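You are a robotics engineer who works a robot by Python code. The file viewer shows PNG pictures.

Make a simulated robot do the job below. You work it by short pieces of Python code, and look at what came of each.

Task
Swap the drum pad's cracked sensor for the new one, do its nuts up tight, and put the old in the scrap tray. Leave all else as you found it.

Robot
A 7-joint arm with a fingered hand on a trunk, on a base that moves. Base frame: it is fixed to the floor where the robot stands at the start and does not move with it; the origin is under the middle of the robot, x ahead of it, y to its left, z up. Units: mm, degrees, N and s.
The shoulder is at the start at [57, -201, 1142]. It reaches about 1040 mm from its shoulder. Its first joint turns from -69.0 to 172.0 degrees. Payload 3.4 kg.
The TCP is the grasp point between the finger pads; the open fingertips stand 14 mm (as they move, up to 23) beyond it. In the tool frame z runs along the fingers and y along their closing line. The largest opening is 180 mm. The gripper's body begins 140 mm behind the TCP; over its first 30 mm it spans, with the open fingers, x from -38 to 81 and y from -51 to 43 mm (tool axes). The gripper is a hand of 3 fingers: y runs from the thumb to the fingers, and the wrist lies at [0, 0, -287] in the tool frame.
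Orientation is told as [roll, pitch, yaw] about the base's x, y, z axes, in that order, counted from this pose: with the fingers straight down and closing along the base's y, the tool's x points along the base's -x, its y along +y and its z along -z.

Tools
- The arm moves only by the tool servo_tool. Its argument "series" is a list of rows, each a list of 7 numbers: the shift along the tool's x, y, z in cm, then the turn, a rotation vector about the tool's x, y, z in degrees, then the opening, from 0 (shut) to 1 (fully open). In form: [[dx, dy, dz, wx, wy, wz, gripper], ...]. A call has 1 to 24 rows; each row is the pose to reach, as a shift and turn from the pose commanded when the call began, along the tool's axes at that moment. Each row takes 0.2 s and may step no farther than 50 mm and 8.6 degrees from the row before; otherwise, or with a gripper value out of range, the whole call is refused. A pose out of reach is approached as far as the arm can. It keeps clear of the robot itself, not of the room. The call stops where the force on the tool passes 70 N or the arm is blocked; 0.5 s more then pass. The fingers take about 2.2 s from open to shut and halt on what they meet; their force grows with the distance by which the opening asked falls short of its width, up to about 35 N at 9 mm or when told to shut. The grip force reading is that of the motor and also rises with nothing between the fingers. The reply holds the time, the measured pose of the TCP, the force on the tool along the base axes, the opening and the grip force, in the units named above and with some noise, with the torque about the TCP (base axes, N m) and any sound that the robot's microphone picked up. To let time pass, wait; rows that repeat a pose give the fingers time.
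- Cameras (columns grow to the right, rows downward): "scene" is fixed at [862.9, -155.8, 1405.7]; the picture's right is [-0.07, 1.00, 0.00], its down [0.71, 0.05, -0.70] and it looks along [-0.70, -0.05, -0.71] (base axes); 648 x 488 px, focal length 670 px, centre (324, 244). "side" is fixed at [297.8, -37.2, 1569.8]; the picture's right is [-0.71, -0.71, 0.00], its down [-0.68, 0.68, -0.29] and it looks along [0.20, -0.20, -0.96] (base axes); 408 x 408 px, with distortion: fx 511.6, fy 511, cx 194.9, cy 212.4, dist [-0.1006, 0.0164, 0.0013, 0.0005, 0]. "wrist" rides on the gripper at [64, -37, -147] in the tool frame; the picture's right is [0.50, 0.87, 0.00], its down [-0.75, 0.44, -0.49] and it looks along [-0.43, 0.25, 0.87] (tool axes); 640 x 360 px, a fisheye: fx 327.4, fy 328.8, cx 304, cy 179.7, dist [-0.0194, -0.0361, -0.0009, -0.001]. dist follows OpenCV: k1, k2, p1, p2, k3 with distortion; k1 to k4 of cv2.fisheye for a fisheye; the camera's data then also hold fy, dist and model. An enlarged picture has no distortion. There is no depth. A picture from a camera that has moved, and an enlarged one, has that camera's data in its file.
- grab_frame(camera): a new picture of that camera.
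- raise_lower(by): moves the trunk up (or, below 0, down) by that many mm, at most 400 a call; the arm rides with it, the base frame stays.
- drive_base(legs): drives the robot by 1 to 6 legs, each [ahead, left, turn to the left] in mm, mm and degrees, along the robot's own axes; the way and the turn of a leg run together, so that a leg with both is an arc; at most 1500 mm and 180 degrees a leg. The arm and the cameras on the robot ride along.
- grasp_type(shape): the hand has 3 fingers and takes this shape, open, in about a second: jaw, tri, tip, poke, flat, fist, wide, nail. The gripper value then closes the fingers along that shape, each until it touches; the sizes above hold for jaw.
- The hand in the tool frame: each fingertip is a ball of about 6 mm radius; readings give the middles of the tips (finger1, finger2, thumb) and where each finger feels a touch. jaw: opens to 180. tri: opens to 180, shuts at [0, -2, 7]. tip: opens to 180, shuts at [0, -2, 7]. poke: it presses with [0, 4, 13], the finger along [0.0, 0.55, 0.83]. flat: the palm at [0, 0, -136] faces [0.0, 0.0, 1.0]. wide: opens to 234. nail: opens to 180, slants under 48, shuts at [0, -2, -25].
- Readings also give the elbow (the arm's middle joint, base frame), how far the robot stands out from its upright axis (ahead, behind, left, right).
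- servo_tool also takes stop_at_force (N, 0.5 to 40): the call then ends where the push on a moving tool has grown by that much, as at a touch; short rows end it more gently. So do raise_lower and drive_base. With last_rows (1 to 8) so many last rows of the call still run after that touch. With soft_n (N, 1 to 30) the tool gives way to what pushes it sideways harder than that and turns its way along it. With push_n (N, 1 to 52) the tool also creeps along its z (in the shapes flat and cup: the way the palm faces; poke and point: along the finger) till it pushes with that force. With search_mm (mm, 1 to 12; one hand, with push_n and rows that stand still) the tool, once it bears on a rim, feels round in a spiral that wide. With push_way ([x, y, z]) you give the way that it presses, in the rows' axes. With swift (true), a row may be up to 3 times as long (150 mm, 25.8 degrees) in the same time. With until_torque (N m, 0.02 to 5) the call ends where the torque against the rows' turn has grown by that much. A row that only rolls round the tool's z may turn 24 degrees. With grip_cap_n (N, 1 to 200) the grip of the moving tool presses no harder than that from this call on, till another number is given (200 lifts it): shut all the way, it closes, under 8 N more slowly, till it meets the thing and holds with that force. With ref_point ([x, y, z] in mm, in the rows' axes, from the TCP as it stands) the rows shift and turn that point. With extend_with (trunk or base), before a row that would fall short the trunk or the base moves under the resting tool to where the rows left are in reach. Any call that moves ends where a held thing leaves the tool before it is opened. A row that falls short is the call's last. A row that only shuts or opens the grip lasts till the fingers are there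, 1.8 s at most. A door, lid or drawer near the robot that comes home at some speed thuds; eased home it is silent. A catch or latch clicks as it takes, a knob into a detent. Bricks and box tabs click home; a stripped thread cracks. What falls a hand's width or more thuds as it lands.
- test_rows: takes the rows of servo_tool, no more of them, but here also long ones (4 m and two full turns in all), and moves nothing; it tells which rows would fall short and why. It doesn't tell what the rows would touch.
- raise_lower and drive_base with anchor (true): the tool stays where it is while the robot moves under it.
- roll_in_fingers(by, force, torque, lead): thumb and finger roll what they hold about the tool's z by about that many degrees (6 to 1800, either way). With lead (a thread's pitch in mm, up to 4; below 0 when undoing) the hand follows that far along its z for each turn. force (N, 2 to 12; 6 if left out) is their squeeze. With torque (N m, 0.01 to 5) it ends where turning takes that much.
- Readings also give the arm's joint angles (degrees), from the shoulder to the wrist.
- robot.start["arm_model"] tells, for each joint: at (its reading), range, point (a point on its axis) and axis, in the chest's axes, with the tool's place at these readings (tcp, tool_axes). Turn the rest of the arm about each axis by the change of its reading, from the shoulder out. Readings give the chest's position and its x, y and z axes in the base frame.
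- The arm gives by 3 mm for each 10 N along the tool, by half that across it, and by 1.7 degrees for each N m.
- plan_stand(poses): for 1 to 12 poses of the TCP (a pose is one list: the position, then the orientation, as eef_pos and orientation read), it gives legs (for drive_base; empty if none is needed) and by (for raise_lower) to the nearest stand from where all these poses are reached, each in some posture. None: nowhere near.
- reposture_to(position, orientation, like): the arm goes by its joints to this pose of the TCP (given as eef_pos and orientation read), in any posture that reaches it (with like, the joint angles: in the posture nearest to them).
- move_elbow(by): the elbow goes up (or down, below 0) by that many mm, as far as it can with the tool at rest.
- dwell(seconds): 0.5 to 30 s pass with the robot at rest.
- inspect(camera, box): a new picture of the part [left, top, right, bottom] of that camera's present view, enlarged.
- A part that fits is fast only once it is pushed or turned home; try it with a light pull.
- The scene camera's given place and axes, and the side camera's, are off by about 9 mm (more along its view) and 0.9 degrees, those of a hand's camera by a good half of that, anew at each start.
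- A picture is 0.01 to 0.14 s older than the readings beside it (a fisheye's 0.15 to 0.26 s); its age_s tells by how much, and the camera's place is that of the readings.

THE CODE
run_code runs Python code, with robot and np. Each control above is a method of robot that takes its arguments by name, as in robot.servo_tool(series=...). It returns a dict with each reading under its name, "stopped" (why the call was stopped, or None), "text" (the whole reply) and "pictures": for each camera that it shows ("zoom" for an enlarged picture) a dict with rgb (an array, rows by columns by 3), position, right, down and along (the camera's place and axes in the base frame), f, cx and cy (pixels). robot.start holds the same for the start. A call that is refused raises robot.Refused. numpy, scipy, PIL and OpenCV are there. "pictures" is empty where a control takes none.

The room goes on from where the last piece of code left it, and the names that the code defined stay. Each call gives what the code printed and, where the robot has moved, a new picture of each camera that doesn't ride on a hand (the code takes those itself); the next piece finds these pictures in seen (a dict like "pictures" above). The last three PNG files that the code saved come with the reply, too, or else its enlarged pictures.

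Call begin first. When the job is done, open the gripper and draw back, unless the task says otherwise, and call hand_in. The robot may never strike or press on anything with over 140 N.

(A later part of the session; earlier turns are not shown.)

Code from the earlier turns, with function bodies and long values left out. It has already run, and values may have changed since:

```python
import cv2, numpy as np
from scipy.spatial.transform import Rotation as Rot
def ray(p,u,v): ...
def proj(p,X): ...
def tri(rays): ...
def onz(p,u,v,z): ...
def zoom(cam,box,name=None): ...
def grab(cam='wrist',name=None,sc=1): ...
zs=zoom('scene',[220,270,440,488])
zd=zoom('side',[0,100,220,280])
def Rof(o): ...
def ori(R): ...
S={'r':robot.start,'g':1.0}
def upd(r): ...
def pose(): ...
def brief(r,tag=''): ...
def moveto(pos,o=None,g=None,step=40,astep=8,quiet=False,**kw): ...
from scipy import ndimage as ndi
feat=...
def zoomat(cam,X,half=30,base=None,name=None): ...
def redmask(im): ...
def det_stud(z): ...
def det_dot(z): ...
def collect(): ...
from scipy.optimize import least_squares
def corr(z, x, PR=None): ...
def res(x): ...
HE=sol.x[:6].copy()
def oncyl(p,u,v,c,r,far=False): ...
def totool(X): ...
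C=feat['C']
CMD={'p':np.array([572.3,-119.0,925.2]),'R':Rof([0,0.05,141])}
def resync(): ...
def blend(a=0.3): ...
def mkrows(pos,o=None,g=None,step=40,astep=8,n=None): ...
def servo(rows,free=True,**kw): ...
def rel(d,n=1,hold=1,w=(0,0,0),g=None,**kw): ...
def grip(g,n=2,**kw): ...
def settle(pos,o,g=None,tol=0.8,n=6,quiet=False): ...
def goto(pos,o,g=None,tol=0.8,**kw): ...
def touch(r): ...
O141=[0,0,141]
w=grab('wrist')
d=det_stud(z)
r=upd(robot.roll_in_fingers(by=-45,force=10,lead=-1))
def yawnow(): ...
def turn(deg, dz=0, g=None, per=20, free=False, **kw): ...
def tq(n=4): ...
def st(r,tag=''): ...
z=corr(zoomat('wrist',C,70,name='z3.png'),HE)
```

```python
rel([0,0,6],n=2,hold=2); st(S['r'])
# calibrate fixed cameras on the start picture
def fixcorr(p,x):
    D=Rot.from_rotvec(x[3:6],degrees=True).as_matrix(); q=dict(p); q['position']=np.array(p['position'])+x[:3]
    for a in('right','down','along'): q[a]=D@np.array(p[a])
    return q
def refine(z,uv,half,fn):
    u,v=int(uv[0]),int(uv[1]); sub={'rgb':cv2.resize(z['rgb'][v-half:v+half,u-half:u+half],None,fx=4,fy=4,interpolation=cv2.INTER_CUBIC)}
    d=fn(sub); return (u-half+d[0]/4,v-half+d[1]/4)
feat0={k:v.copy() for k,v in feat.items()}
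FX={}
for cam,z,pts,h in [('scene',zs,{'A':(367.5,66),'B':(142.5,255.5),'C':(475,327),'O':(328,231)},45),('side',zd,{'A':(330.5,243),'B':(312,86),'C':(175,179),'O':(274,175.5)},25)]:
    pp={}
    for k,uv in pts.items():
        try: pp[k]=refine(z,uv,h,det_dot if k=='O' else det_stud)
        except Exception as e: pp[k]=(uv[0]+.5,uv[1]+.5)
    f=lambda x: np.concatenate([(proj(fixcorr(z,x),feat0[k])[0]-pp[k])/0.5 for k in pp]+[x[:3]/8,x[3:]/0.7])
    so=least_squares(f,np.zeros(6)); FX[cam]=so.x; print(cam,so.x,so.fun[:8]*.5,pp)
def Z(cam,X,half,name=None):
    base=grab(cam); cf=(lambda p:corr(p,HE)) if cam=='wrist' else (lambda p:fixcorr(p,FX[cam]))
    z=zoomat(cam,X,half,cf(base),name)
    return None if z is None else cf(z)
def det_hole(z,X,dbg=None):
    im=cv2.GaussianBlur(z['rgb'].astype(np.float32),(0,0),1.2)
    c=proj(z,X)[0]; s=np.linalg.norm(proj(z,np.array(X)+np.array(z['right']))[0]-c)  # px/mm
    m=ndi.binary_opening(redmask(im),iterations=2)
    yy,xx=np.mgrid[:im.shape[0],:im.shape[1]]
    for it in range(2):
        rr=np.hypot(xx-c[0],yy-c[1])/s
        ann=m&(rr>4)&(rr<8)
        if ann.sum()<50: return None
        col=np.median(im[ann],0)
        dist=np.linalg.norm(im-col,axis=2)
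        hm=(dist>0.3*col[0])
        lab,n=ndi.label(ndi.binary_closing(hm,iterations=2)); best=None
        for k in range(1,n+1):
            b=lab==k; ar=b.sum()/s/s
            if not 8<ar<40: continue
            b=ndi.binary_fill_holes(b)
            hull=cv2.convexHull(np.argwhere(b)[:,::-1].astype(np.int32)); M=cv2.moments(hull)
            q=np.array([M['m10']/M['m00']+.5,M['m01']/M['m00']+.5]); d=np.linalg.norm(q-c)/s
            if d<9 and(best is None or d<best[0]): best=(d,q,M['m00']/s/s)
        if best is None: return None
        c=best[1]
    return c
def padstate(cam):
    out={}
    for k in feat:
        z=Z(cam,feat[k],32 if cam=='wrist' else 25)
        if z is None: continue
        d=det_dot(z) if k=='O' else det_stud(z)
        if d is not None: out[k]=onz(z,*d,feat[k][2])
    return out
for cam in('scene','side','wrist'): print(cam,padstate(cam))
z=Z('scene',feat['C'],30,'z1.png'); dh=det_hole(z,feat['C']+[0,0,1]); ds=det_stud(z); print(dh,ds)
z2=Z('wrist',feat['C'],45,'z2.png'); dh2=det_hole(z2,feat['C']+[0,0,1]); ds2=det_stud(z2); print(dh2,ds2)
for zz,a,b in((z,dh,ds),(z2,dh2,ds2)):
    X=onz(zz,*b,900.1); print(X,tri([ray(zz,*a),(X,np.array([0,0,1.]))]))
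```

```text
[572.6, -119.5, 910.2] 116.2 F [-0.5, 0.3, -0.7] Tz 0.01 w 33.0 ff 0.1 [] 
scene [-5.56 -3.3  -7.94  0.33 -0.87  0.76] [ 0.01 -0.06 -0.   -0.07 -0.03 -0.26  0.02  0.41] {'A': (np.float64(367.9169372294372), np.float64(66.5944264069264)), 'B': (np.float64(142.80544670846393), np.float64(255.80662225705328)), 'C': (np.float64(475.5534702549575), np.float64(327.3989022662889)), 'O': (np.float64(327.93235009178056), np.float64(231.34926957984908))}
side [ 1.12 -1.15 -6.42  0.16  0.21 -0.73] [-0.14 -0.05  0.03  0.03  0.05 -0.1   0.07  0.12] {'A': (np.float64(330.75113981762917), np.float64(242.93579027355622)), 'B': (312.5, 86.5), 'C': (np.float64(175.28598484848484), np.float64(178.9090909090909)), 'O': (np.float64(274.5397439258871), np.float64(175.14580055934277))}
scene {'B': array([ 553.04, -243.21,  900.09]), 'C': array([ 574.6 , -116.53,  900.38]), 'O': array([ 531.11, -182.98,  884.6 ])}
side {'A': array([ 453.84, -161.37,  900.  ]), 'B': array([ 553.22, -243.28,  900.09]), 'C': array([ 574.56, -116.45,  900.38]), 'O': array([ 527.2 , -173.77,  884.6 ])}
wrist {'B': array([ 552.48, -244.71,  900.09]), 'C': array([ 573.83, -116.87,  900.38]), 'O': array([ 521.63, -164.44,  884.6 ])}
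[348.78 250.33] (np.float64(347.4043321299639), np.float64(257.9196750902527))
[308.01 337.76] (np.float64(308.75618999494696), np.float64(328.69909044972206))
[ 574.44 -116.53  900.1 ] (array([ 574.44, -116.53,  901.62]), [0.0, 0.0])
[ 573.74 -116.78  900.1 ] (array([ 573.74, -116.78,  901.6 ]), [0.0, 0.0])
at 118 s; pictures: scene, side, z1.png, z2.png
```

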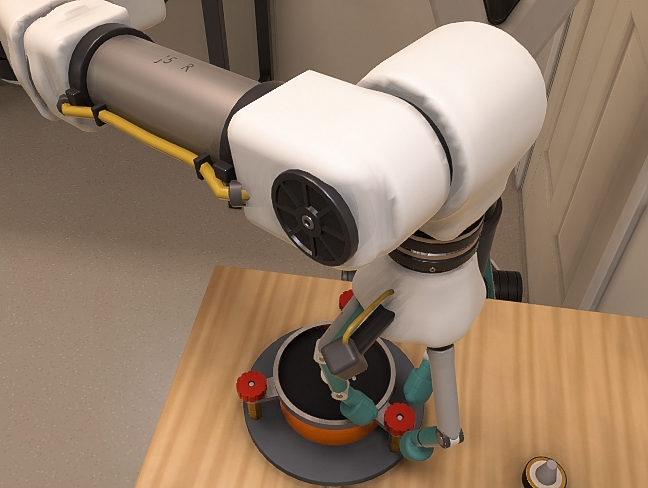

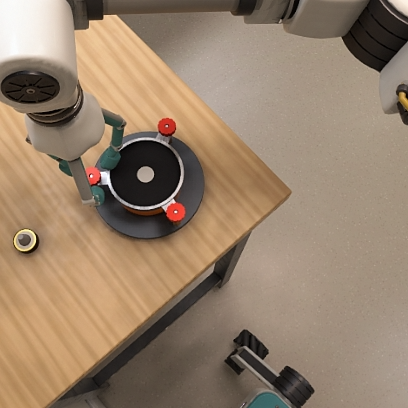

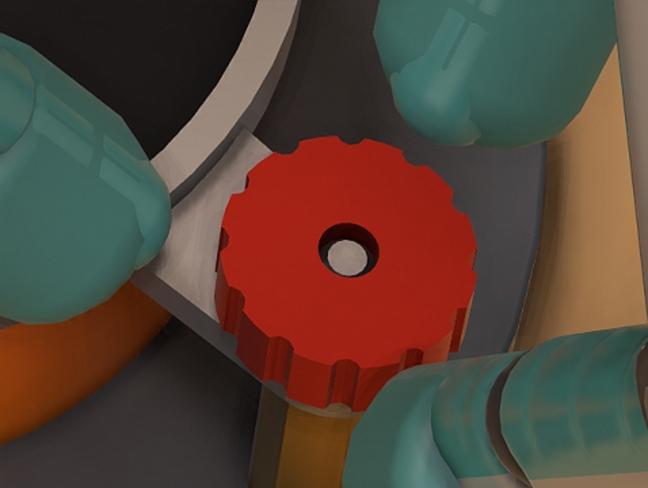

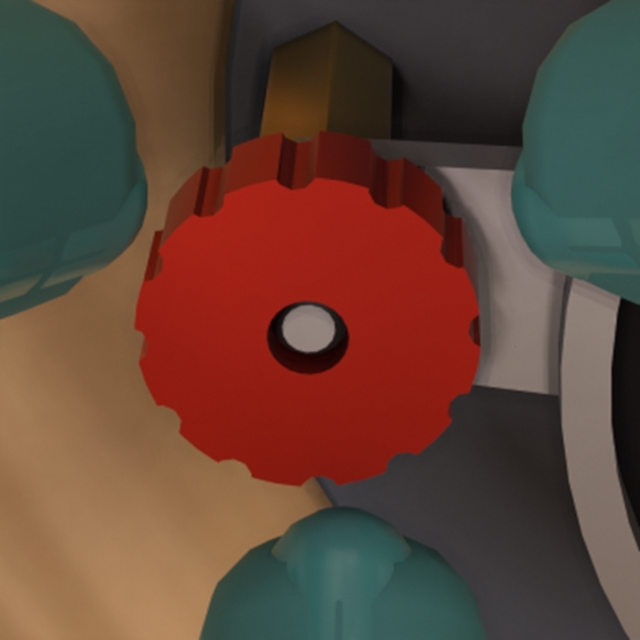

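```python
ZS=900.1
def nutloc(k,ztop,name=None):
    # wrist view: hole centre and stud top -> stud xy and height of the nut's top
    X=np.array([*feat[k][:2],ztop]); z=Z('wrist',X,45,name)
    dh=det_hole(z,X); 
    try: ds=det_stud(z)
    except Exception: ds=None
    H=None if dh is None else onz(z,*dh,ztop)
    Sx=None if ds is None else onz(z,*ds,ZS)
    zt=None if(dh is None or ds is None) else tri([ray(z,*dh),(Sx,np.array([0,0,1.]))])[0][2]
    return H,Sx,zt
feat['A'][:2]=[453.8,-161.4]; feat['B'][:2]=[553.1,-243.2]; feat['C'][:2]=[574.2,-116.6]; feat['O'][:2]=[527.1,-173.8]
C=feat['C']
goto([C[0],C[1],913],[0,0,21],g=0.19)
print(nutloc('C',901.6))
goto([C[0],C[1],908.6],[0,0,21],g=0.19)
st(grip(0,grip_cap_n=5),'shut')
for i in range(4):
    st(turn(60,dz=60/360*1.25),'turn')
st(grip(0.19),'open')
print(nutloc('C',902.4,'z1.png'))
print(padstate('side'))
```

```text
settled 5 t 125.2 pos [573.1, -116.5, 913.1] ori [-0.2, -0.2, 20.9] F [0.8, 0.0, -0.9] T [0.0, 0.0, -0.04] w 34.5 ff 0.1 stop None
(array([ 573.49, -116.09,  901.6 ]), array([ 573.5 , -116.09,  900.1 ]), np.float64(901.59400948593))
settled 0 t 126.0 pos [574.2, -116.9, 908.5] ori [0.0, 0.2, 21.2] F [-0.2, 0.4, -0.4] T [-0.01, -0.02, 0.04] w 34.5 ff 0.0 stop None
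shut [574.3, -116.0, 907.2] 21.1 F [0.1, 1.0, -0.7] Tz -0.03 w 23.3 ff 4.0 ['touch: [[12.3, 6.9, 6.8], [-11.1, 6.6, 7.9], [-0.6, -12.3, 7.2]]'] 
turn [573.8, -116.7, 908.6] 81.3 F [0.2, 4.0, 0.2] Tz -0.03 w 22.5 ff 5.0 ['touch: [[10.9, 6.0, 6.7], [-10.4, 7.4, 7.8], [-1.1, -12.7, 7.5]]'] 
turn [573.6, -116.4, 908.9] 141.3 F [0.4, 0.7, -0.1] Tz -0.05 w 22.6 ff 3.5 ['touch: [[11.4, 4.8, 7.1], [-9.3, 6.8, 7.7], [0.2, -12.8, 6.6]]'] 
turn [574.3, -116.7, 909.1] -158.8 F [-1.8, -0.3, 0.1] Tz 0.0 w 22.4 ff 5.9 ['touch: [[11.2, 4.9, 7.2], [-11.5, 6.3, 8.3], [-0.3, -12.6, 7.3]]'] 
turn [574.1, -116.9, 908.8] -98.8 F [-0.5, 0.3, 0.5] Tz -0.06 w 22.7 ff 3.3 ['touch: [[11.5, 6.1, 6.6], [-9.9, 6.6, 8.4], [-1.0, -13.1, 6.7]]'] 
open [574.1, -117.0, 908.9] -98.9 F [-0.9, 0.2, -0.3] Tz 0.01 w 33.8 ff 0.1 [] 
(array([ 574.4 , -115.79,  902.4 ]), array([ 574.41, -115.87,  900.1 ]), np.float64(902.2322815747958))
{'A': array([ 453.82, -161.38,  900.  ]), 'B': array([ 553.23, -243.3 ,  900.09]), 'O': array([ 527.22, -173.78,  884.6 ])}
at 134 s; pictures: scene, side, z1.png
```

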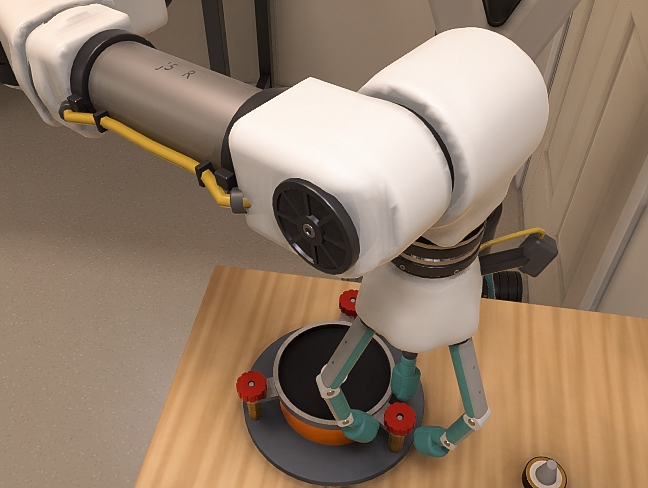

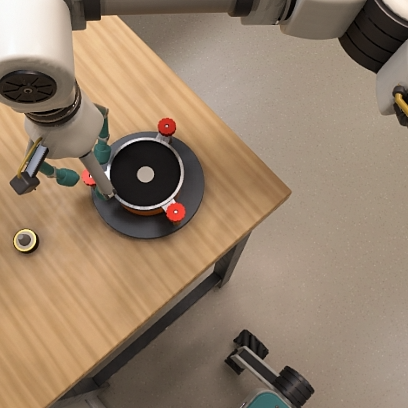

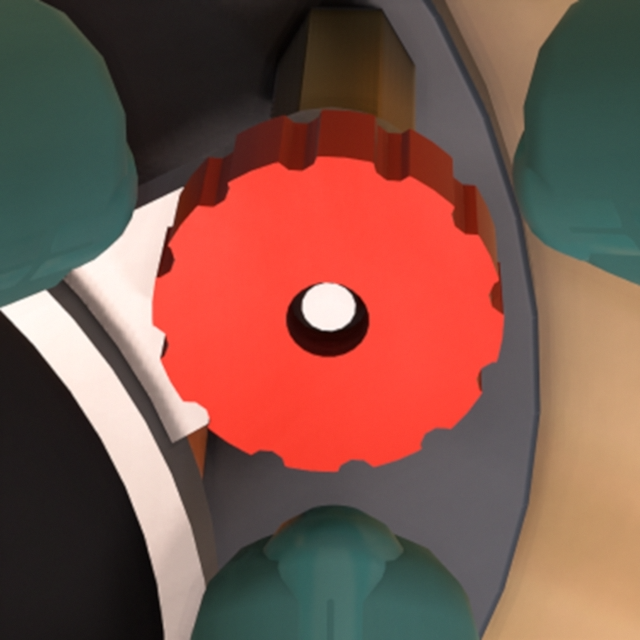

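```python
NZ={'C':902.25,'A':900.8,'B':900.8}
def holez(k,zguess,name=None):
    X=np.array([*feat[k][:2],zguess]); z=Z('wrist',X,45,name); dh=det_hole(z,X)
    if dh is None: return None,None
    return tri([ray(z,*dh),(X,np.array([0,0,1.]))])[0][2], totool(onz(z,*dh,zguess))
def undo_stroke(k,y0=21,deg=240,pull=True):
    P=feat[k]; zt=max(908.5,NZ[k]+3.5)
    turn(y0-yawnow(),free=True)
    settle([P[0],P[1],zt],[0,0,y0],g=0.19,tol=1.0,quiet=True)
    grip(0,grip_cap_n=5)
    r=turn(deg,dz=deg/360); st(r,'turn')
    NZ[k]+=deg/360
    if pull:
        z0=pose()[0][2]; h0=holez(k,NZ[k])[0]
        r=rel([0,0,3],n=6,hold=2,stop_at_force=2,free=False); h1=holez(k,NZ[k])[0]
        print('  pull: dz',round(r['eef_pos'][2]-z0,1),'F',r['ft_force'],'hole z',h0,h1,'stop' if r['stopped'] else 'FREE?')
        if not r['stopped']: return True
        moveto([*CMD['p'][:2],z0],quiet=True)
    grip(0.19)
    print('  ',NZ[k],nutloc(k,NZ[k]))
    return False
for i in range(4):
    if undo_stroke('C'): break
print(padstate('side'))
z=Z('scene',feat['C'],35,'z1.png')
```

```text
turn [573.6, -116.6, 909.1] -98.7 F [-1.6, 2.6, 0.4] Tz 0.0 w 20.2 ff 5.5 ['touch: [[11.9, 5.8, 7.5], [-10.3, 6.6, 6.3], [1.0, -12.7, 6.9]]'] 
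  pull: dz 0.1 F [-0.4, 1.0, -0.6] hole z 902.588271991226 902.8011985724397 stop
   902.9166666666666 (array([ 574.32, -115.43,  902.92]), array([ 574.35, -115.54,  900.1 ]), np.float64(902.692749307313))
turn [574.7, -115.9, 909.3] -98.7 F [-3.1, -0.5, 0.7] Tz -0.02 w 20.0 ff 4.8 ['touch: [[12.6, 5.3, 6.2], [-11.3, 6.0, 7.4], [0.0, -12.9, 7.9]]'] 
  pull: dz 0.4 F [-1.0, 0.2, 0.7] hole z 900.4616650306269 900.3748302041681 stop
   903.5833333333333 (array([ 574.23, -116.92,  903.58]), array([ 574.29, -117.2 ,  900.1 ]), np.float64(903.0386916365728))
turn [574.5, -116.3, 908.6] -98.7 F [-2.4, 0.0, 0.0] Tz -0.01 w 19.3 ff 5.1 ['touch: [[12.2, 6.5, 6.0], [-11.5, 6.0, 7.2], [-0.7, -11.8, 8.4]]'] 
  pull: dz 4.0 F [-1.2, 0.0, 0.1] hole z 904.9967772300719 903.2865567700646 FREE?
{'A': array([ 453.83, -161.36,  900.  ]), 'B': array([ 553.23, -243.3 ,  900.09]), 'O': array([ 527.21, -173.77,  884.6 ])}
at 170 s; pictures: scene, side, z1.png
```

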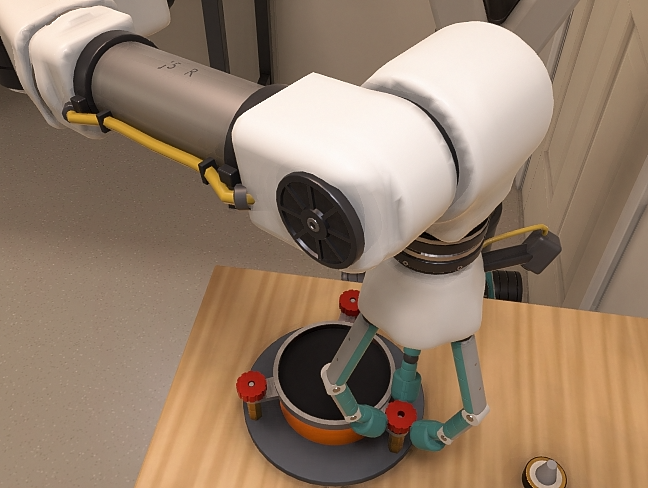

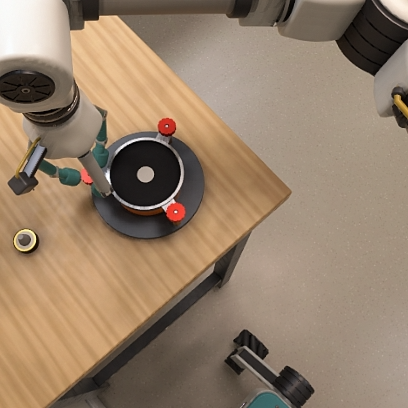

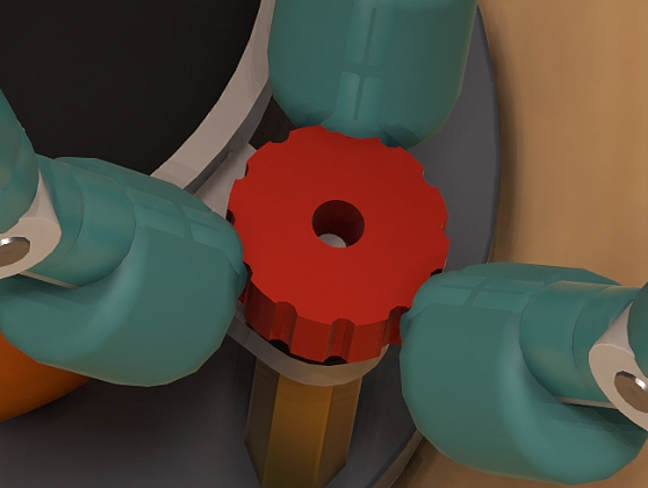

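```python
r=rel([0,0,6],n=6,hold=2,stop_at_force=4); st(r)
z=Z('scene',feat['C'],35,'z1.png')
if not r['stopped']:
    r=rel([0,0,14],n=7,hold=2,stop_at_force=4); st(r)
z=Z('scene',feat['C']+[0,0,5],40,'z2.png')
z=Z('wrist',pose()[0],60,'z3.png')
print(r['fingertips'])
```

```text
[574.8, -115.8, 919.5] -98.9 F [-0.3, 0.5, -0.2] Tz -0.01 w 20.3 ff 3.4 ['touch: [[12.0, 6.2, 8.3], [-10.9, 5.9, 7.0], [-0.3, -11.5, 6.8]]'] 
 [576.3, -117.3, 933.5] -98.9 F [0.5, 0.4, -0.8] Tz 0.02 w 20.3 ff 4.1 ['touch: [[11.9, 5.5, 8.4], [-10.9, 6.2, 7.2], [0.2, -11.8, 6.8]]'] 
[[14.6, 9.3, 7.9], [-15.6, 7.9, 7.1], [0.3, -16.0, 6.6]]
at 173 s; pictures: scene, side, z1.png, z2.png, z3.png
```

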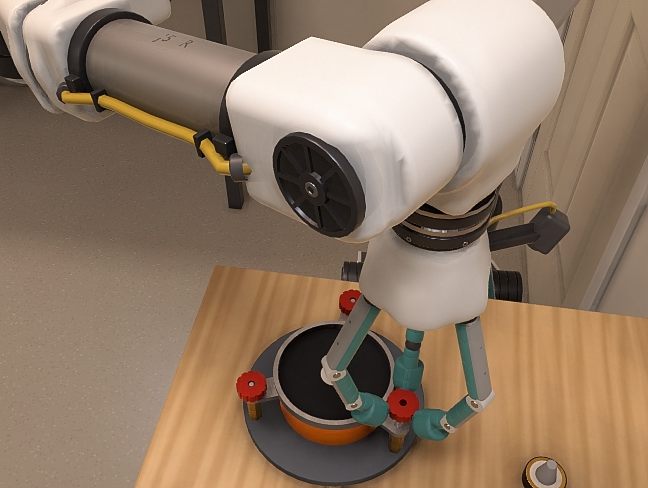

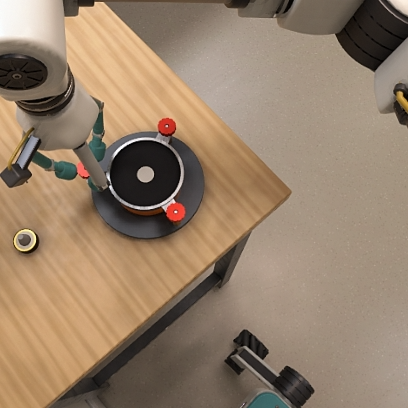

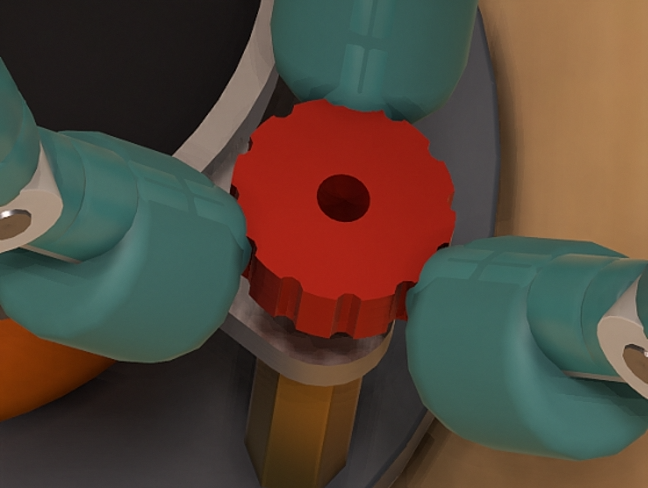

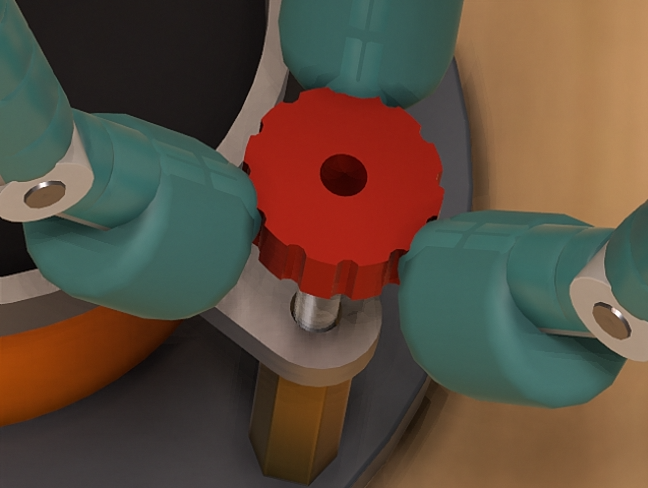

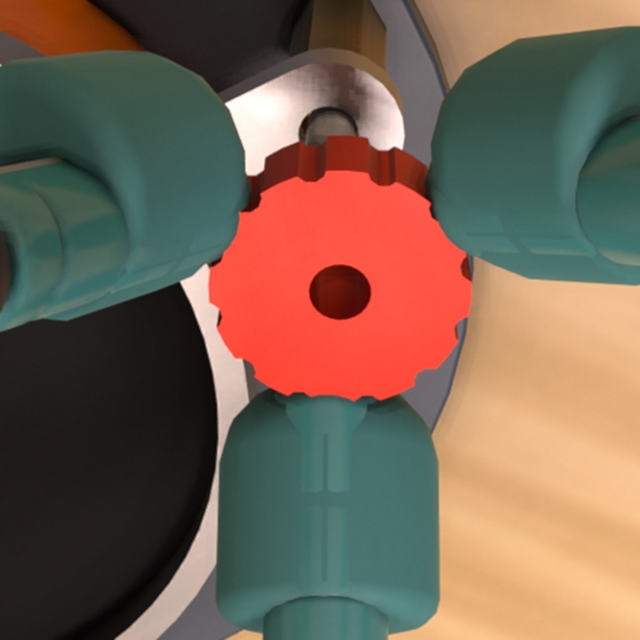

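```python
PARK={'C':np.array([490,-30.]),'A':np.array([465,35.]),'B':np.array([520,85.])}
def park(k,yaw):
    o=[0,0,yaw]; P=PARK[k]
    moveto([*CMD['p'][:2],950],quiet=True)
    moveto([*P,950],o,step=25,quiet=True)
    r=moveto([*P,866],o,step=20,quiet=True); st(r)
    r=moveto([*P,851],o,step=0.8,quiet=True,stop_at_force=2.8); st(r,'down')
    z=Z('scene',[*P,848],35,'z1.png')
    return r
r=park('C',261)
```

```text
[489.8, -30.1, 866.8] -98.9 F [-0.4, -0.8, 0.2] Tz 0.02 w 20.3 ff 4.1 ['touch: [[12.4, 6.5, 9.2], [-10.4, 6.6, 7.2], [0.3, -11.7, 6.7]]'] 
down [490.1, -30.0, 856.9] -99.0 F [-0.3, -0.5, 0.7] Tz -0.02 w 20.7 ff 4.9 ['touch: [[12.1, 6.6, 7.0], [-11.5, 5.7, 7.5], [0.4, -10.9, 7.2]]'] stopped in row 17: the force on the tool changed by as much as was asked; the commanded pose now lies on the row's line, as far along as the tool got
at 181 s; pictures: scene, side, z1.png
```

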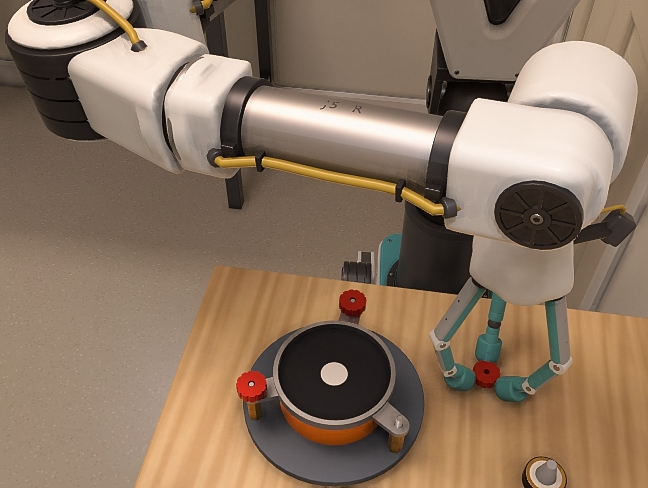

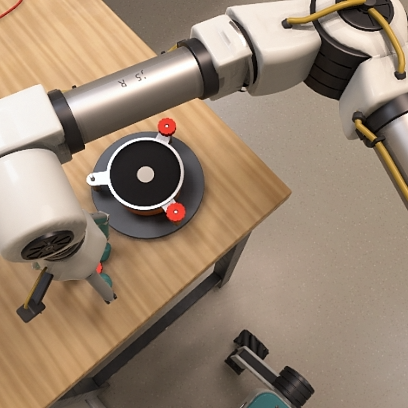

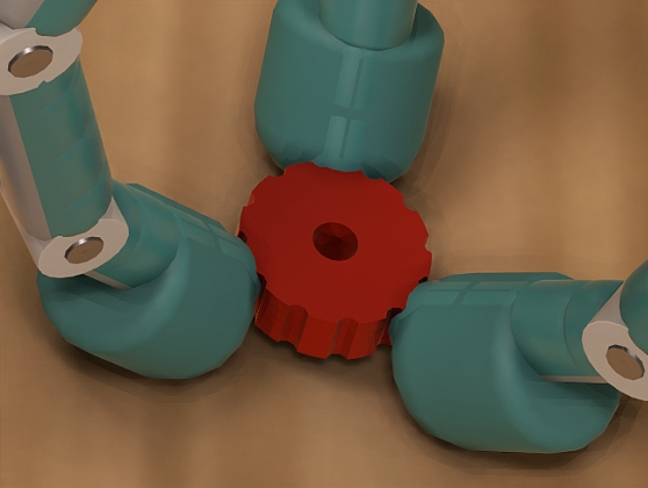

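```python
st(grip(0.2)); rel([0,0,30],n=3); 
z=Z('scene',[490,-30,848],30,'z1.png')
z=Z('scene',feat['C']-[0,0,8],28,'z2.png'); zstud=z
moveto([490,-30,945]); 
A=feat['A']
moveto([A[0],A[1],945],O141,step=25)
goto([A[0],A[1],918],O141,g=0.2)
print(nutloc('A',900.8,'z3.png'))
```

```text
[490.2, -30.0, 856.6] -98.9 F [-0.9, 0.0, 0.1] Tz -0.02 w 36.0 ff 0.2 [] 
 t 184.2 pos [490.1, -29.6, 945.6] ori [0.3, 0.0, -98.9] F [0.0, -0.5, 0.4] T [0.01, -0.03, -0.01] w 36.1 ff 0.1 stop None
 t 187.8 pos [455.1, -161.8, 944.4] ori [-0.3, -0.2, 140.7] F [-0.4, 0.0, -0.4] T [-0.01, 0.02, 0.01] w 36.1 ff 0.1 stop None
settled 1 t 189.4 pos [453.7, -160.7, 918.1] ori [0.2, 0.1, 140.8] F [-0.1, 0.3, 0.1] T [0.03, 0.01, 0.03] w 36.1 ff 0.0 stop None
(array([ 455.1 , -161.43,  900.8 ]), array([ 455.17, -161.45,  900.1 ]), np.float64(900.9529463346329))
at 189 s; pictures: scene, side, z1.png, z2.png, z3.png
```

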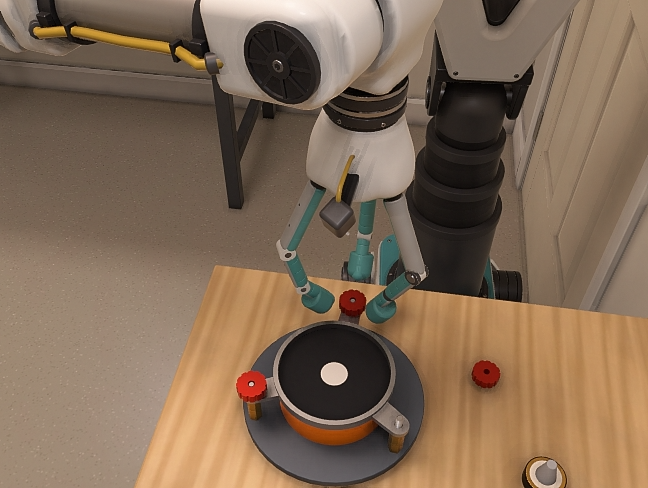

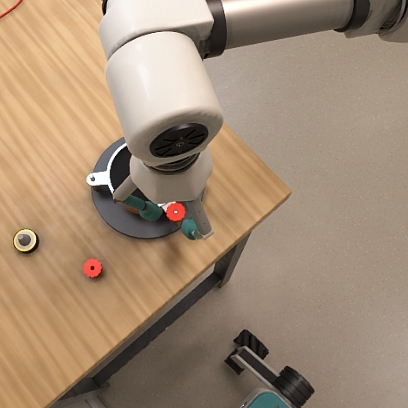

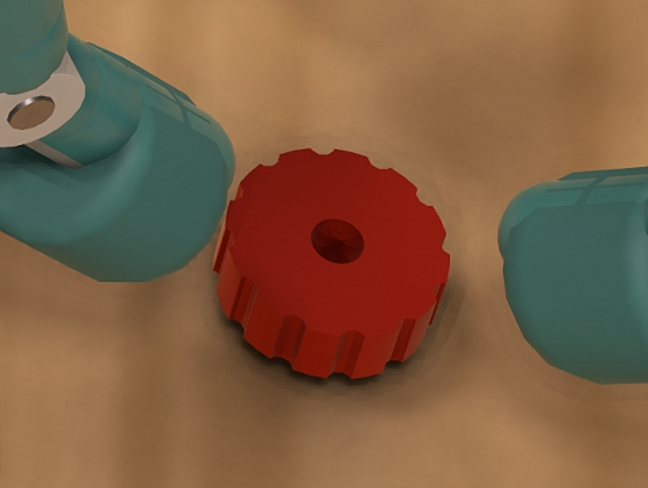

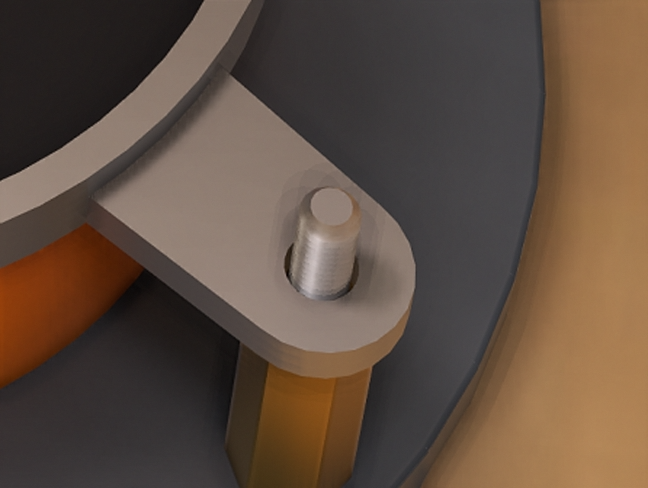

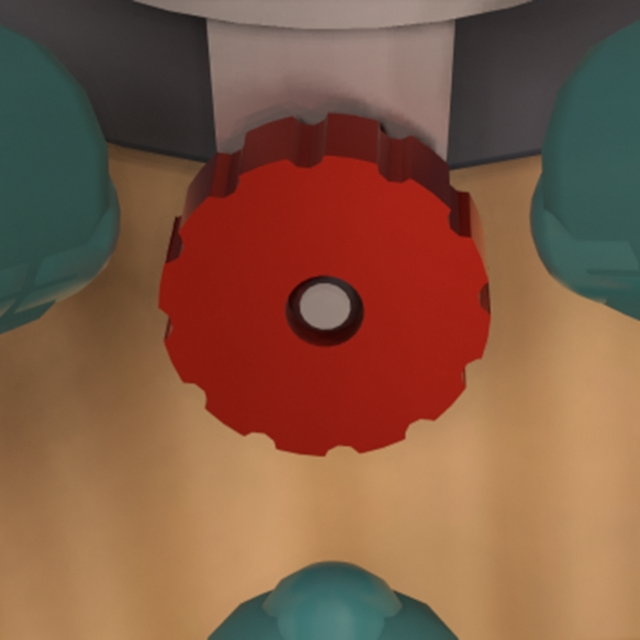

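```python
def groove(z,H):
    # phase (deg, mod 30, base frame) of the grooves on the nut's top face with hole centre H
    im=cv2.GaussianBlur(z['rgb'].astype(np.float32),(0,0),0.8)
    th=np.radians(np.arange(0,360,1.0))
    def ring(r):
        uv=proj(z,np.stack([H[0]+r*np.cos(th),H[1]+r*np.sin(th),np.full_like(th,H[2])],1))-.5
        return np.stack([ndi.map_coordinates(im[...,c],[uv[:,1],uv[:,0]],order=1,mode='nearest') for c in range(3)],1)
    ref=ring(10.3); s=np.clip(np.linalg.norm(ring(12.3)-ref,axis=1)/np.maximum(ref[:,0],30),0,0.25)
    s=s-ndi.uniform_filter1d(s,30,mode='wrap')
    c=np.sum(s*np.exp(12j*th)); return round(float(np.degrees(np.angle(c))/12%30),1),round(float(abs(c)),1)
def nutphase(k,ztop,name=None,cam='wrist'):
    X=np.array([*feat[k][:2],ztop]); z=Z(cam,X,45 if cam=='wrist' else 28,name); dh=det_hole(z,X)
    if dh is None: return None
    return groove(z,onz(z,*dh,ztop))
PH0={'A':nutphase('A',900.9),'B':nutphase('B',900.9,cam='scene')}; print(PH0, nutphase('A',900.9,cam='scene'),nutphase('A',900.9,cam='side'),nutphase('B',900.9,cam='side'))
feat['A'][:2]=[454.2,-161.4]
goto([A[0],A[1],912],[0,0,126],g=0.2)
r=moveto([A[0],A[1],905],[0,0,126],step=2,stop_at_force=4); settle([A[0],A[1],905],[0,0,126]); st(S['r'])
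st(grip(0,grip_cap_n=10),'shut'); print(tq(3),nutphase('A',900.9))
for i in range(9):
    r=turn(3.5); T,F=tq(3); print(r['orientation'][2],r['ft_torque'][2],T*1000,F,nutphase('A',900.9))
st(grip(0.19))
print(padstate('side'))
```

```text
{'A': (26.1, 17.9), 'B': (26.2, 20.7)} (26.2, 16.8) (26.2, 23.5) None
settled 1 t 191.0 pos [453.5, -161.3, 912.1] ori [0.2, -0.1, 125.9] F [0.6, -0.1, 0.0] T [0.02, 0.0, 0.02] w 36.1 ff 0.1 stop None
 t 192.2 pos [454.6, -162.4, 904.8] ori [0.2, -0.1, 125.9] F [-0.1, 0.1, -0.3] T [0.01, 0.0, 0.0] w 36.1 ff 0.0 stop None
settled 1 t 193.0 pos [454.2, -160.7, 905.1] ori [0.2, -0.1, 125.9] F [-0.5, 1.1, 0.3] T [-0.02, -0.01, 0.0] w 36.1 ff 0.3 stop None
 [454.2, -160.7, 905.1] 125.9 F [-0.5, 1.1, 0.3] Tz 0.0 w 36.1 ff 0.3 [] 
shut [453.8, -161.1, 903.1] 125.9 F [0.1, 0.6, -0.4] Tz 0.0 w 22.5 ff 7.1 ['touch: [[11.5, 6.1, 7.2], [-11.2, 7.1, 6.9], [0.0, -12.3, 6.8]]'] 
(array([ 0.  , -0.01, -0.01]), array([0.42, 0.48, 0.11])) (26.8, 14.9)
129.4 0.0 [ 26.67 -33.33 -10.  ] [0.95 0.01 0.07] (26.6, 16.7)
132.8 -0.04 [ -6.67  -6.67 -26.67] [0.48 0.47 0.47] (0.6, 16.5)
136.1 -0.03 [  0.    16.67 -26.67] [-0.08  0.82  0.19] (4.2, 15.5)
139.9 -0.02 [-13.33  -3.33 -40.  ] [-0.58  0.84  0.09] (8.3, 16.9)
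143.2 -0.03 [  3.33  13.33 -46.67] [ 0.06  0.66 -0.16] (11.2, 17.3)
146.8 -0.03 [ 13.33  -3.33 -23.33] [-0.11  0.42 -0.1 ] (14.8, 15.1)
150.6 -0.03 [ -3.33 -20.   -26.67] [0.2  0.7  0.08] (18.4, 14.9)
153.8 -0.04 [ -6.67 -16.67 -26.67] [0.27 0.44 0.01] (21.9, 14.6)
157.2 -0.03 [  6.67  -6.67 -20.  ] [-0.02  0.66  0.31] (25.4, 16.7)
 [453.5, -161.3, 903.1] 157.2 F [-0.5, 0.1, 1.0] Tz 0.0 w 34.4 ff 0.1 [] 
{'A': array([ 453.83, -161.37,  900.  ])}
at 216 s; pictures: scene, side, 407_zoom.png, 409_zoom.png, 411_zoom.png
```

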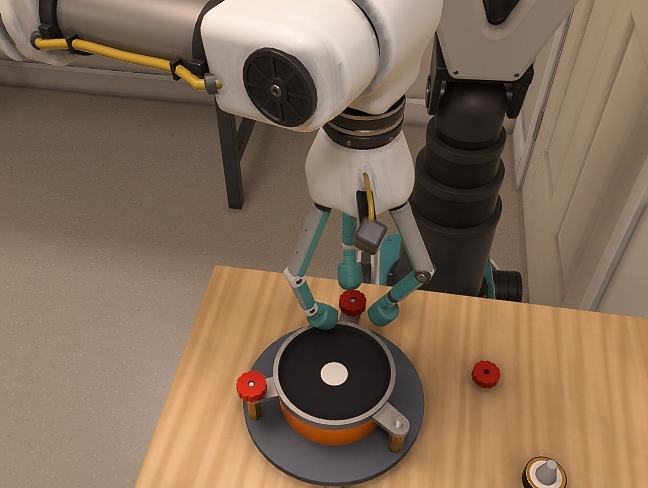

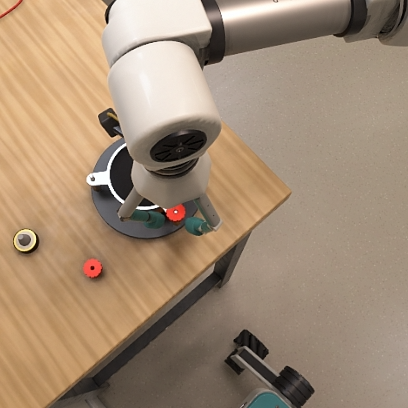

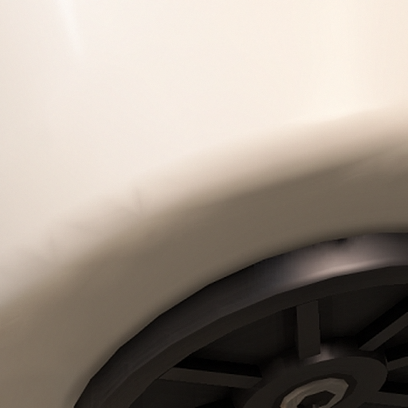

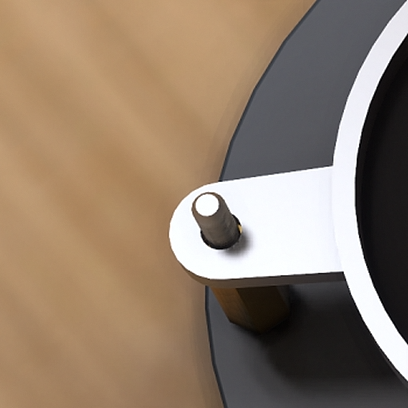

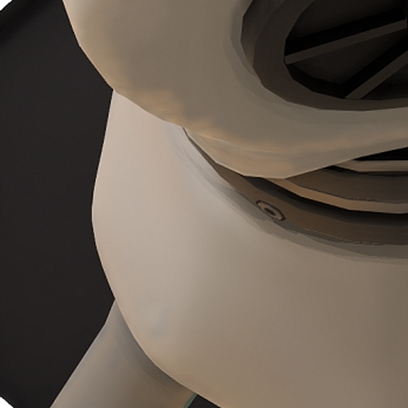

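```python
def undo_stroke(k,y0=21,deg=240,pull=False):
    P=feat[k]; zt=max(908.5,NZ[k]+4.5)
    if pose()[0][2]<907.5: moveto([P[0],P[1],zt+1],quiet=True)
    turn(y0-yawnow(),free=True)
    settle([P[0],P[1],zt],[0,0,y0],g=0.19,tol=1.0,quiet=True)
    grip(0,grip_cap_n=5)
    r=turn(deg,dz=deg/360); st(r,'turn')
    NZ[k]+=deg/360
    if pull: return
    grip(0.19)
    print('  ',NZ[k],nutloc(k,NZ[k]),nutphase(k,NZ[k]))
NZ['A']=901.0
for i in range(4): undo_stroke('A')
undo_stroke('A',pull=True)
z=Z('scene',feat['A'],35,'z1.png')
r=rel([0,0,4],n=4,hold=2,stop_at_force=3.5,free=False); st(r)
z=Z('scene',feat['A'],35,'z2.png')
z=Z('wrist',feat['A'],50,'z3.png')
```

```text
turn [453.8, -161.7, 909.2] -98.8 F [1.3, 0.2, 0.1] Tz 0.01 w 23.4 ff 4.8 ['touch: [[12.5, 5.0, 6.9], [-10.3, 7.3, 8.0], [-1.0, -12.9, 6.8]]'] 
   901.6666666666666 (array([ 454.63, -159.99,  901.67]), array([ 454.61, -159.98,  900.1 ]), np.float64(901.7009322125948)) (27.5, 20.6)
turn [453.9, -161.4, 909.0] -98.8 F [0.7, 0.7, 0.0] Tz -0.03 w 23.0 ff 4.1 ['touch: [[11.0, 5.2, 6.6], [-9.7, 6.9, 7.2], [-1.3, -13.3, 7.2]]'] 
   902.3333333333333 (array([ 454.68, -160.02,  902.33]), array([ 454.67, -160.04,  900.1 ]), np.float64(902.2991192863886)) (28.2, 20.3)
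turn [452.7, -161.9, 910.4] -98.9 F [0.7, 0.6, 0.9] Tz -0.05 w 22.8 ff 4.0 ['touch: [[12.1, 5.9, 7.7], [-11.5, 7.1, 6.7], [-0.5, -13.3, 7.3]]'] 
   902.9999999999999 (array([ 453.92, -161.56,  903.  ]), array([ 453.93, -161.72,  900.1 ]), np.float64(902.7093743805128)) (28.3, 20.0)
turn [454.5, -161.5, 908.6] -98.6 F [-0.3, -0.2, -0.6] Tz -0.02 w 21.8 ff 3.6 ['touch: [[10.3, 6.5, 7.9], [-10.7, 6.9, 6.5], [-1.0, -13.0, 7.0]]'] 
   903.6666666666665 (array([ 454.34, -161.43,  903.67]), array([ 454.41, -161.75,  900.1 ]), np.float64(903.0530360073029)) (28.6, 20.4)
turn [453.1, -159.3, 908.5] -98.7 F [-0.8, 1.0, -0.5] Tz 0.02 w 22.4 ff 3.5 ['touch: [[11.2, 5.6, 7.0], [-10.8, 6.8, 6.5], [-1.3, -12.1, 6.4]]'] 
 [454.0, -161.1, 911.2] -98.9 F [-0.9, 0.6, -0.2] Tz -0.03 w 21.6 ff 3.4 ['touch: [[10.7, 6.2, 6.7], [-10.8, 6.9, 6.6], [-0.1, -11.9, 7.6]]']
at 268 s; pictures: scene, side, z1.png, z2.png, z3.png
```

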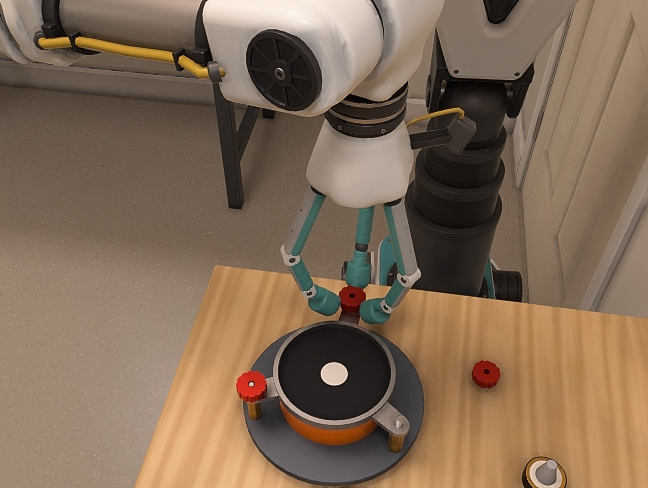

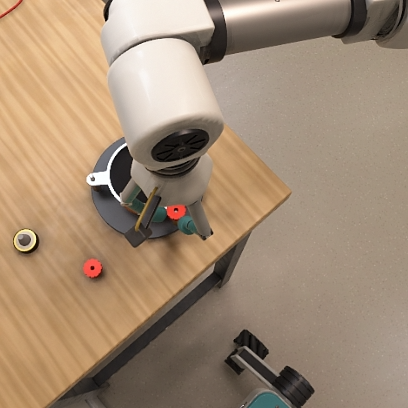

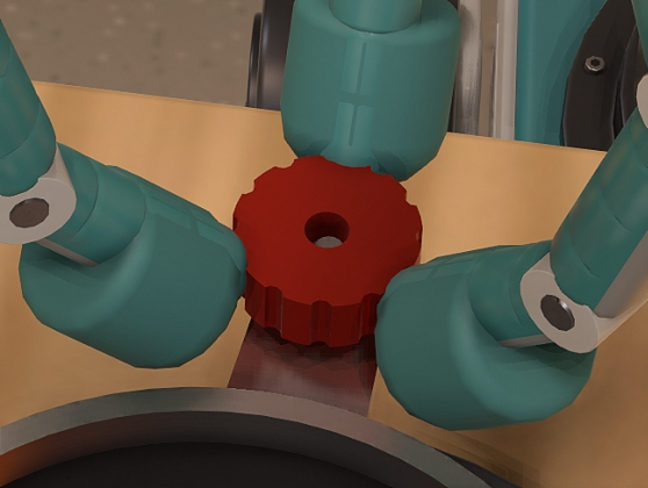

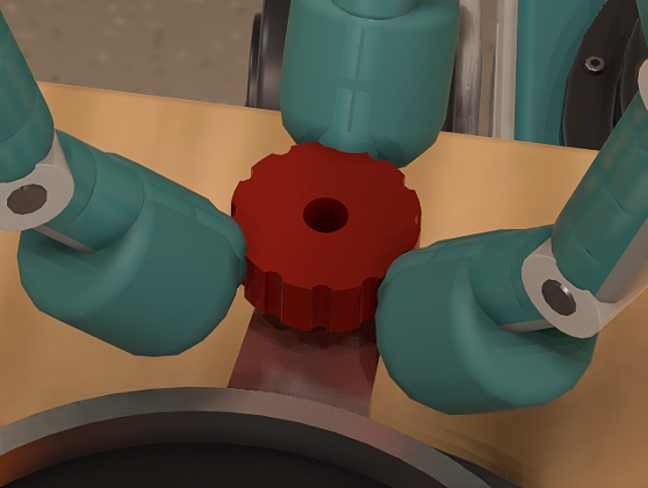

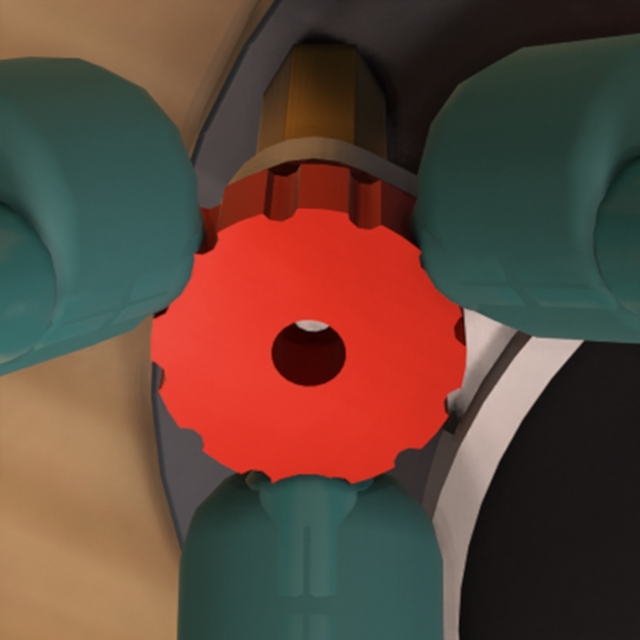

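```python
r=rel([0,0,14],n=10,hold=2,stop_at_force=4.5); st(r)
if not r['stopped']:
    r=park('A',261)
```

```text
[453.7, -160.4, 926.2] -98.9 F [-0.8, 0.2, -0.2] Tz -0.02 w 21.5 ff 3.8 ['touch: [[10.5, 5.9, 7.3], [-10.8, 7.1, 7.3], [-0.1, -11.5, 7.3]]'] 
 [465.0, 35.1, 866.2] -98.9 F [-1.3, 1.4, -0.6] Tz -0.02 w 20.9 ff 3.1 ['touch: [[10.8, 6.0, 8.3], [-10.9, 7.4, 6.9], [0.1, -11.9, 6.8]]'] 
down [462.3, 33.8, 855.5] -98.9 F [-0.1, -1.2, 1.1] Tz -0.02 w 22.0 ff 5.1 ['touch: [[11.4, 6.2, 7.0], [-11.0, 7.0, 6.8], [-0.4, -12.1, 7.0]]'] stopped in row 16: the force on the tool changed by as much as was asked; the commanded pose now lies on the row's line, as far along as the tool got
at 279 s; pictures: scene, side, z1.png
```

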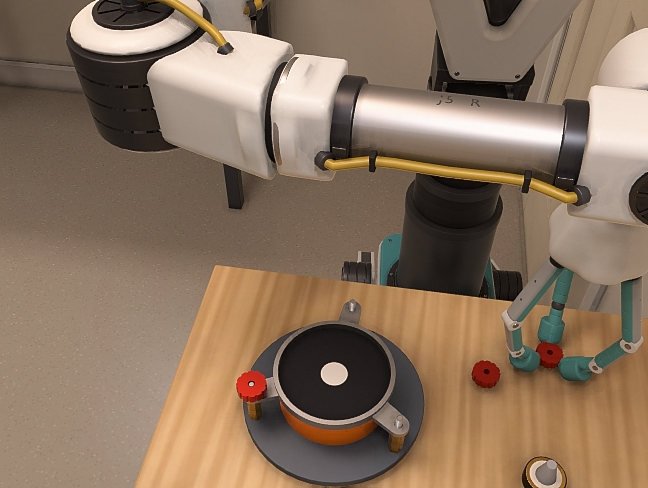

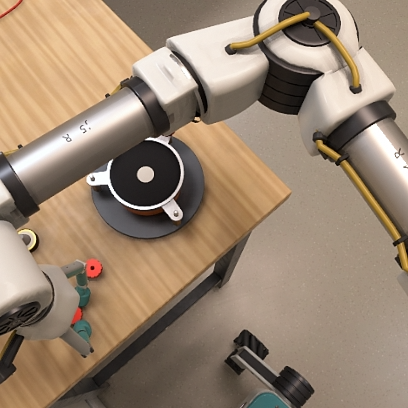

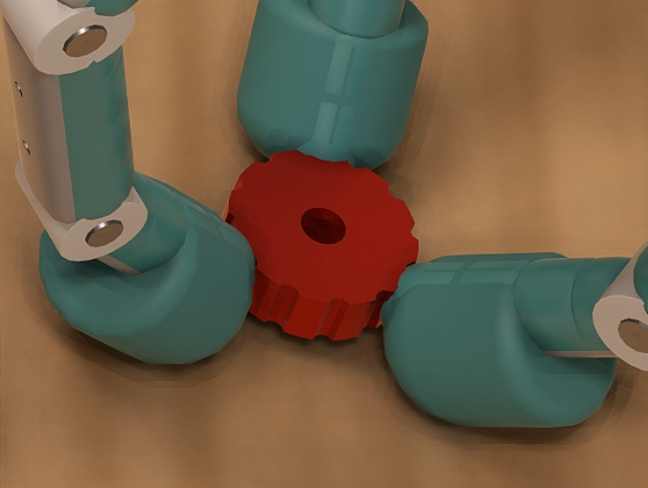

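```python
st(grip(0.2)); rel([0,0,30],n=3)
moveto([*CMD['p'][:2],945]); 
B=feat['B']
print(padstate('scene'))
moveto([B[0],B[1],945],[0,0,21],step=25)
goto([B[0],B[1],918],[0,0,21],g=0.19)
print(nutloc('B',900.9))
NZ['B']=900.9
goto([B[0],B[1],908.5],[0,0,21],g=0.19,step=3,stop_at_force=5)
for i in range(4): undo_stroke('B')
undo_stroke('B',pull=True)
z=Z('scene',feat['B'],35,'z1.png')
r=rel([0,0,4],n=4,hold=2,stop_at_force=3.5,free=False); st(r)
z=Z('scene',feat['B'],35,'z2.png')
z=Z('wrist',feat['B'],50,'z3.png')
```

```text
[464.0, 35.7, 855.7] -98.9 F [0.6, -0.2, 0.1] Tz -0.02 w 36.0 ff 0.0 [] 
 t 282.2 pos [463.0, 33.7, 945.7] ori [0.1, -0.2, -98.9] F [0.6, -0.2, 0.2] T [0.0, 0.02, -0.01] w 36.1 ff 0.0 stop None
{'B': array([ 553.05, -243.24,  900.09]), 'O': array([ 526.85, -173.73,  884.6 ])}
!! far from commanded [ 553.1 -243.2  945. ] [ 511.1 -110.8  943.5]
 t 284.3 pos [511.1, -110.8, 943.5] ori [-0.2, 0.2, -36.5] F [-0.9, 0.2, -0.2] T [-0.04, -0.01, -0.02] w 36.1 ff 0.0 stop None
!! far from commanded [ 553.1 -243.2  918. ] [ 511.  -110.6  943.6]
Traceback (most recent call last):
  File "code26", line 7, in <module>
    goto([B[0],B[1],918],[0,0,21],g=0.19)
    ~~~~^^^^^^^^^^^^^^^^^^^^^^^^^^^^^^^^^
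  File "code14", line 41, in goto
    return settle(pos,o,g,tol)
  File "code14", line 35, in settle
    servo(mkrows(pos+[0,0,1.0],o,g,n=1)+mkrows(pos,o,g,n=1)*2)
    ~~~~~^^^^^^^^^^^^^^^^^^^^^^^^^^^^^^^^^^^^^^^^^^^^^^^^^^^^^
  File "code14", line 16, in servo
    r=upd(robot.servo_tool(series=[[float(x) for x in q] for q in rows],**kw)); S['g']=rows[-1][6]
          ~~~~~~~~~~~~~~~~^^^^^^^^^^^^^^^^^^^^^^^^^^^^^^^^^^^^^^^^^^^^^^^^^^^
Refused: row 1 steps farther than a row can; nothing moved
at 285 s; pictures: scene, side, 481_zoom.png, 483_zoom.png, 485_zoom.png
```

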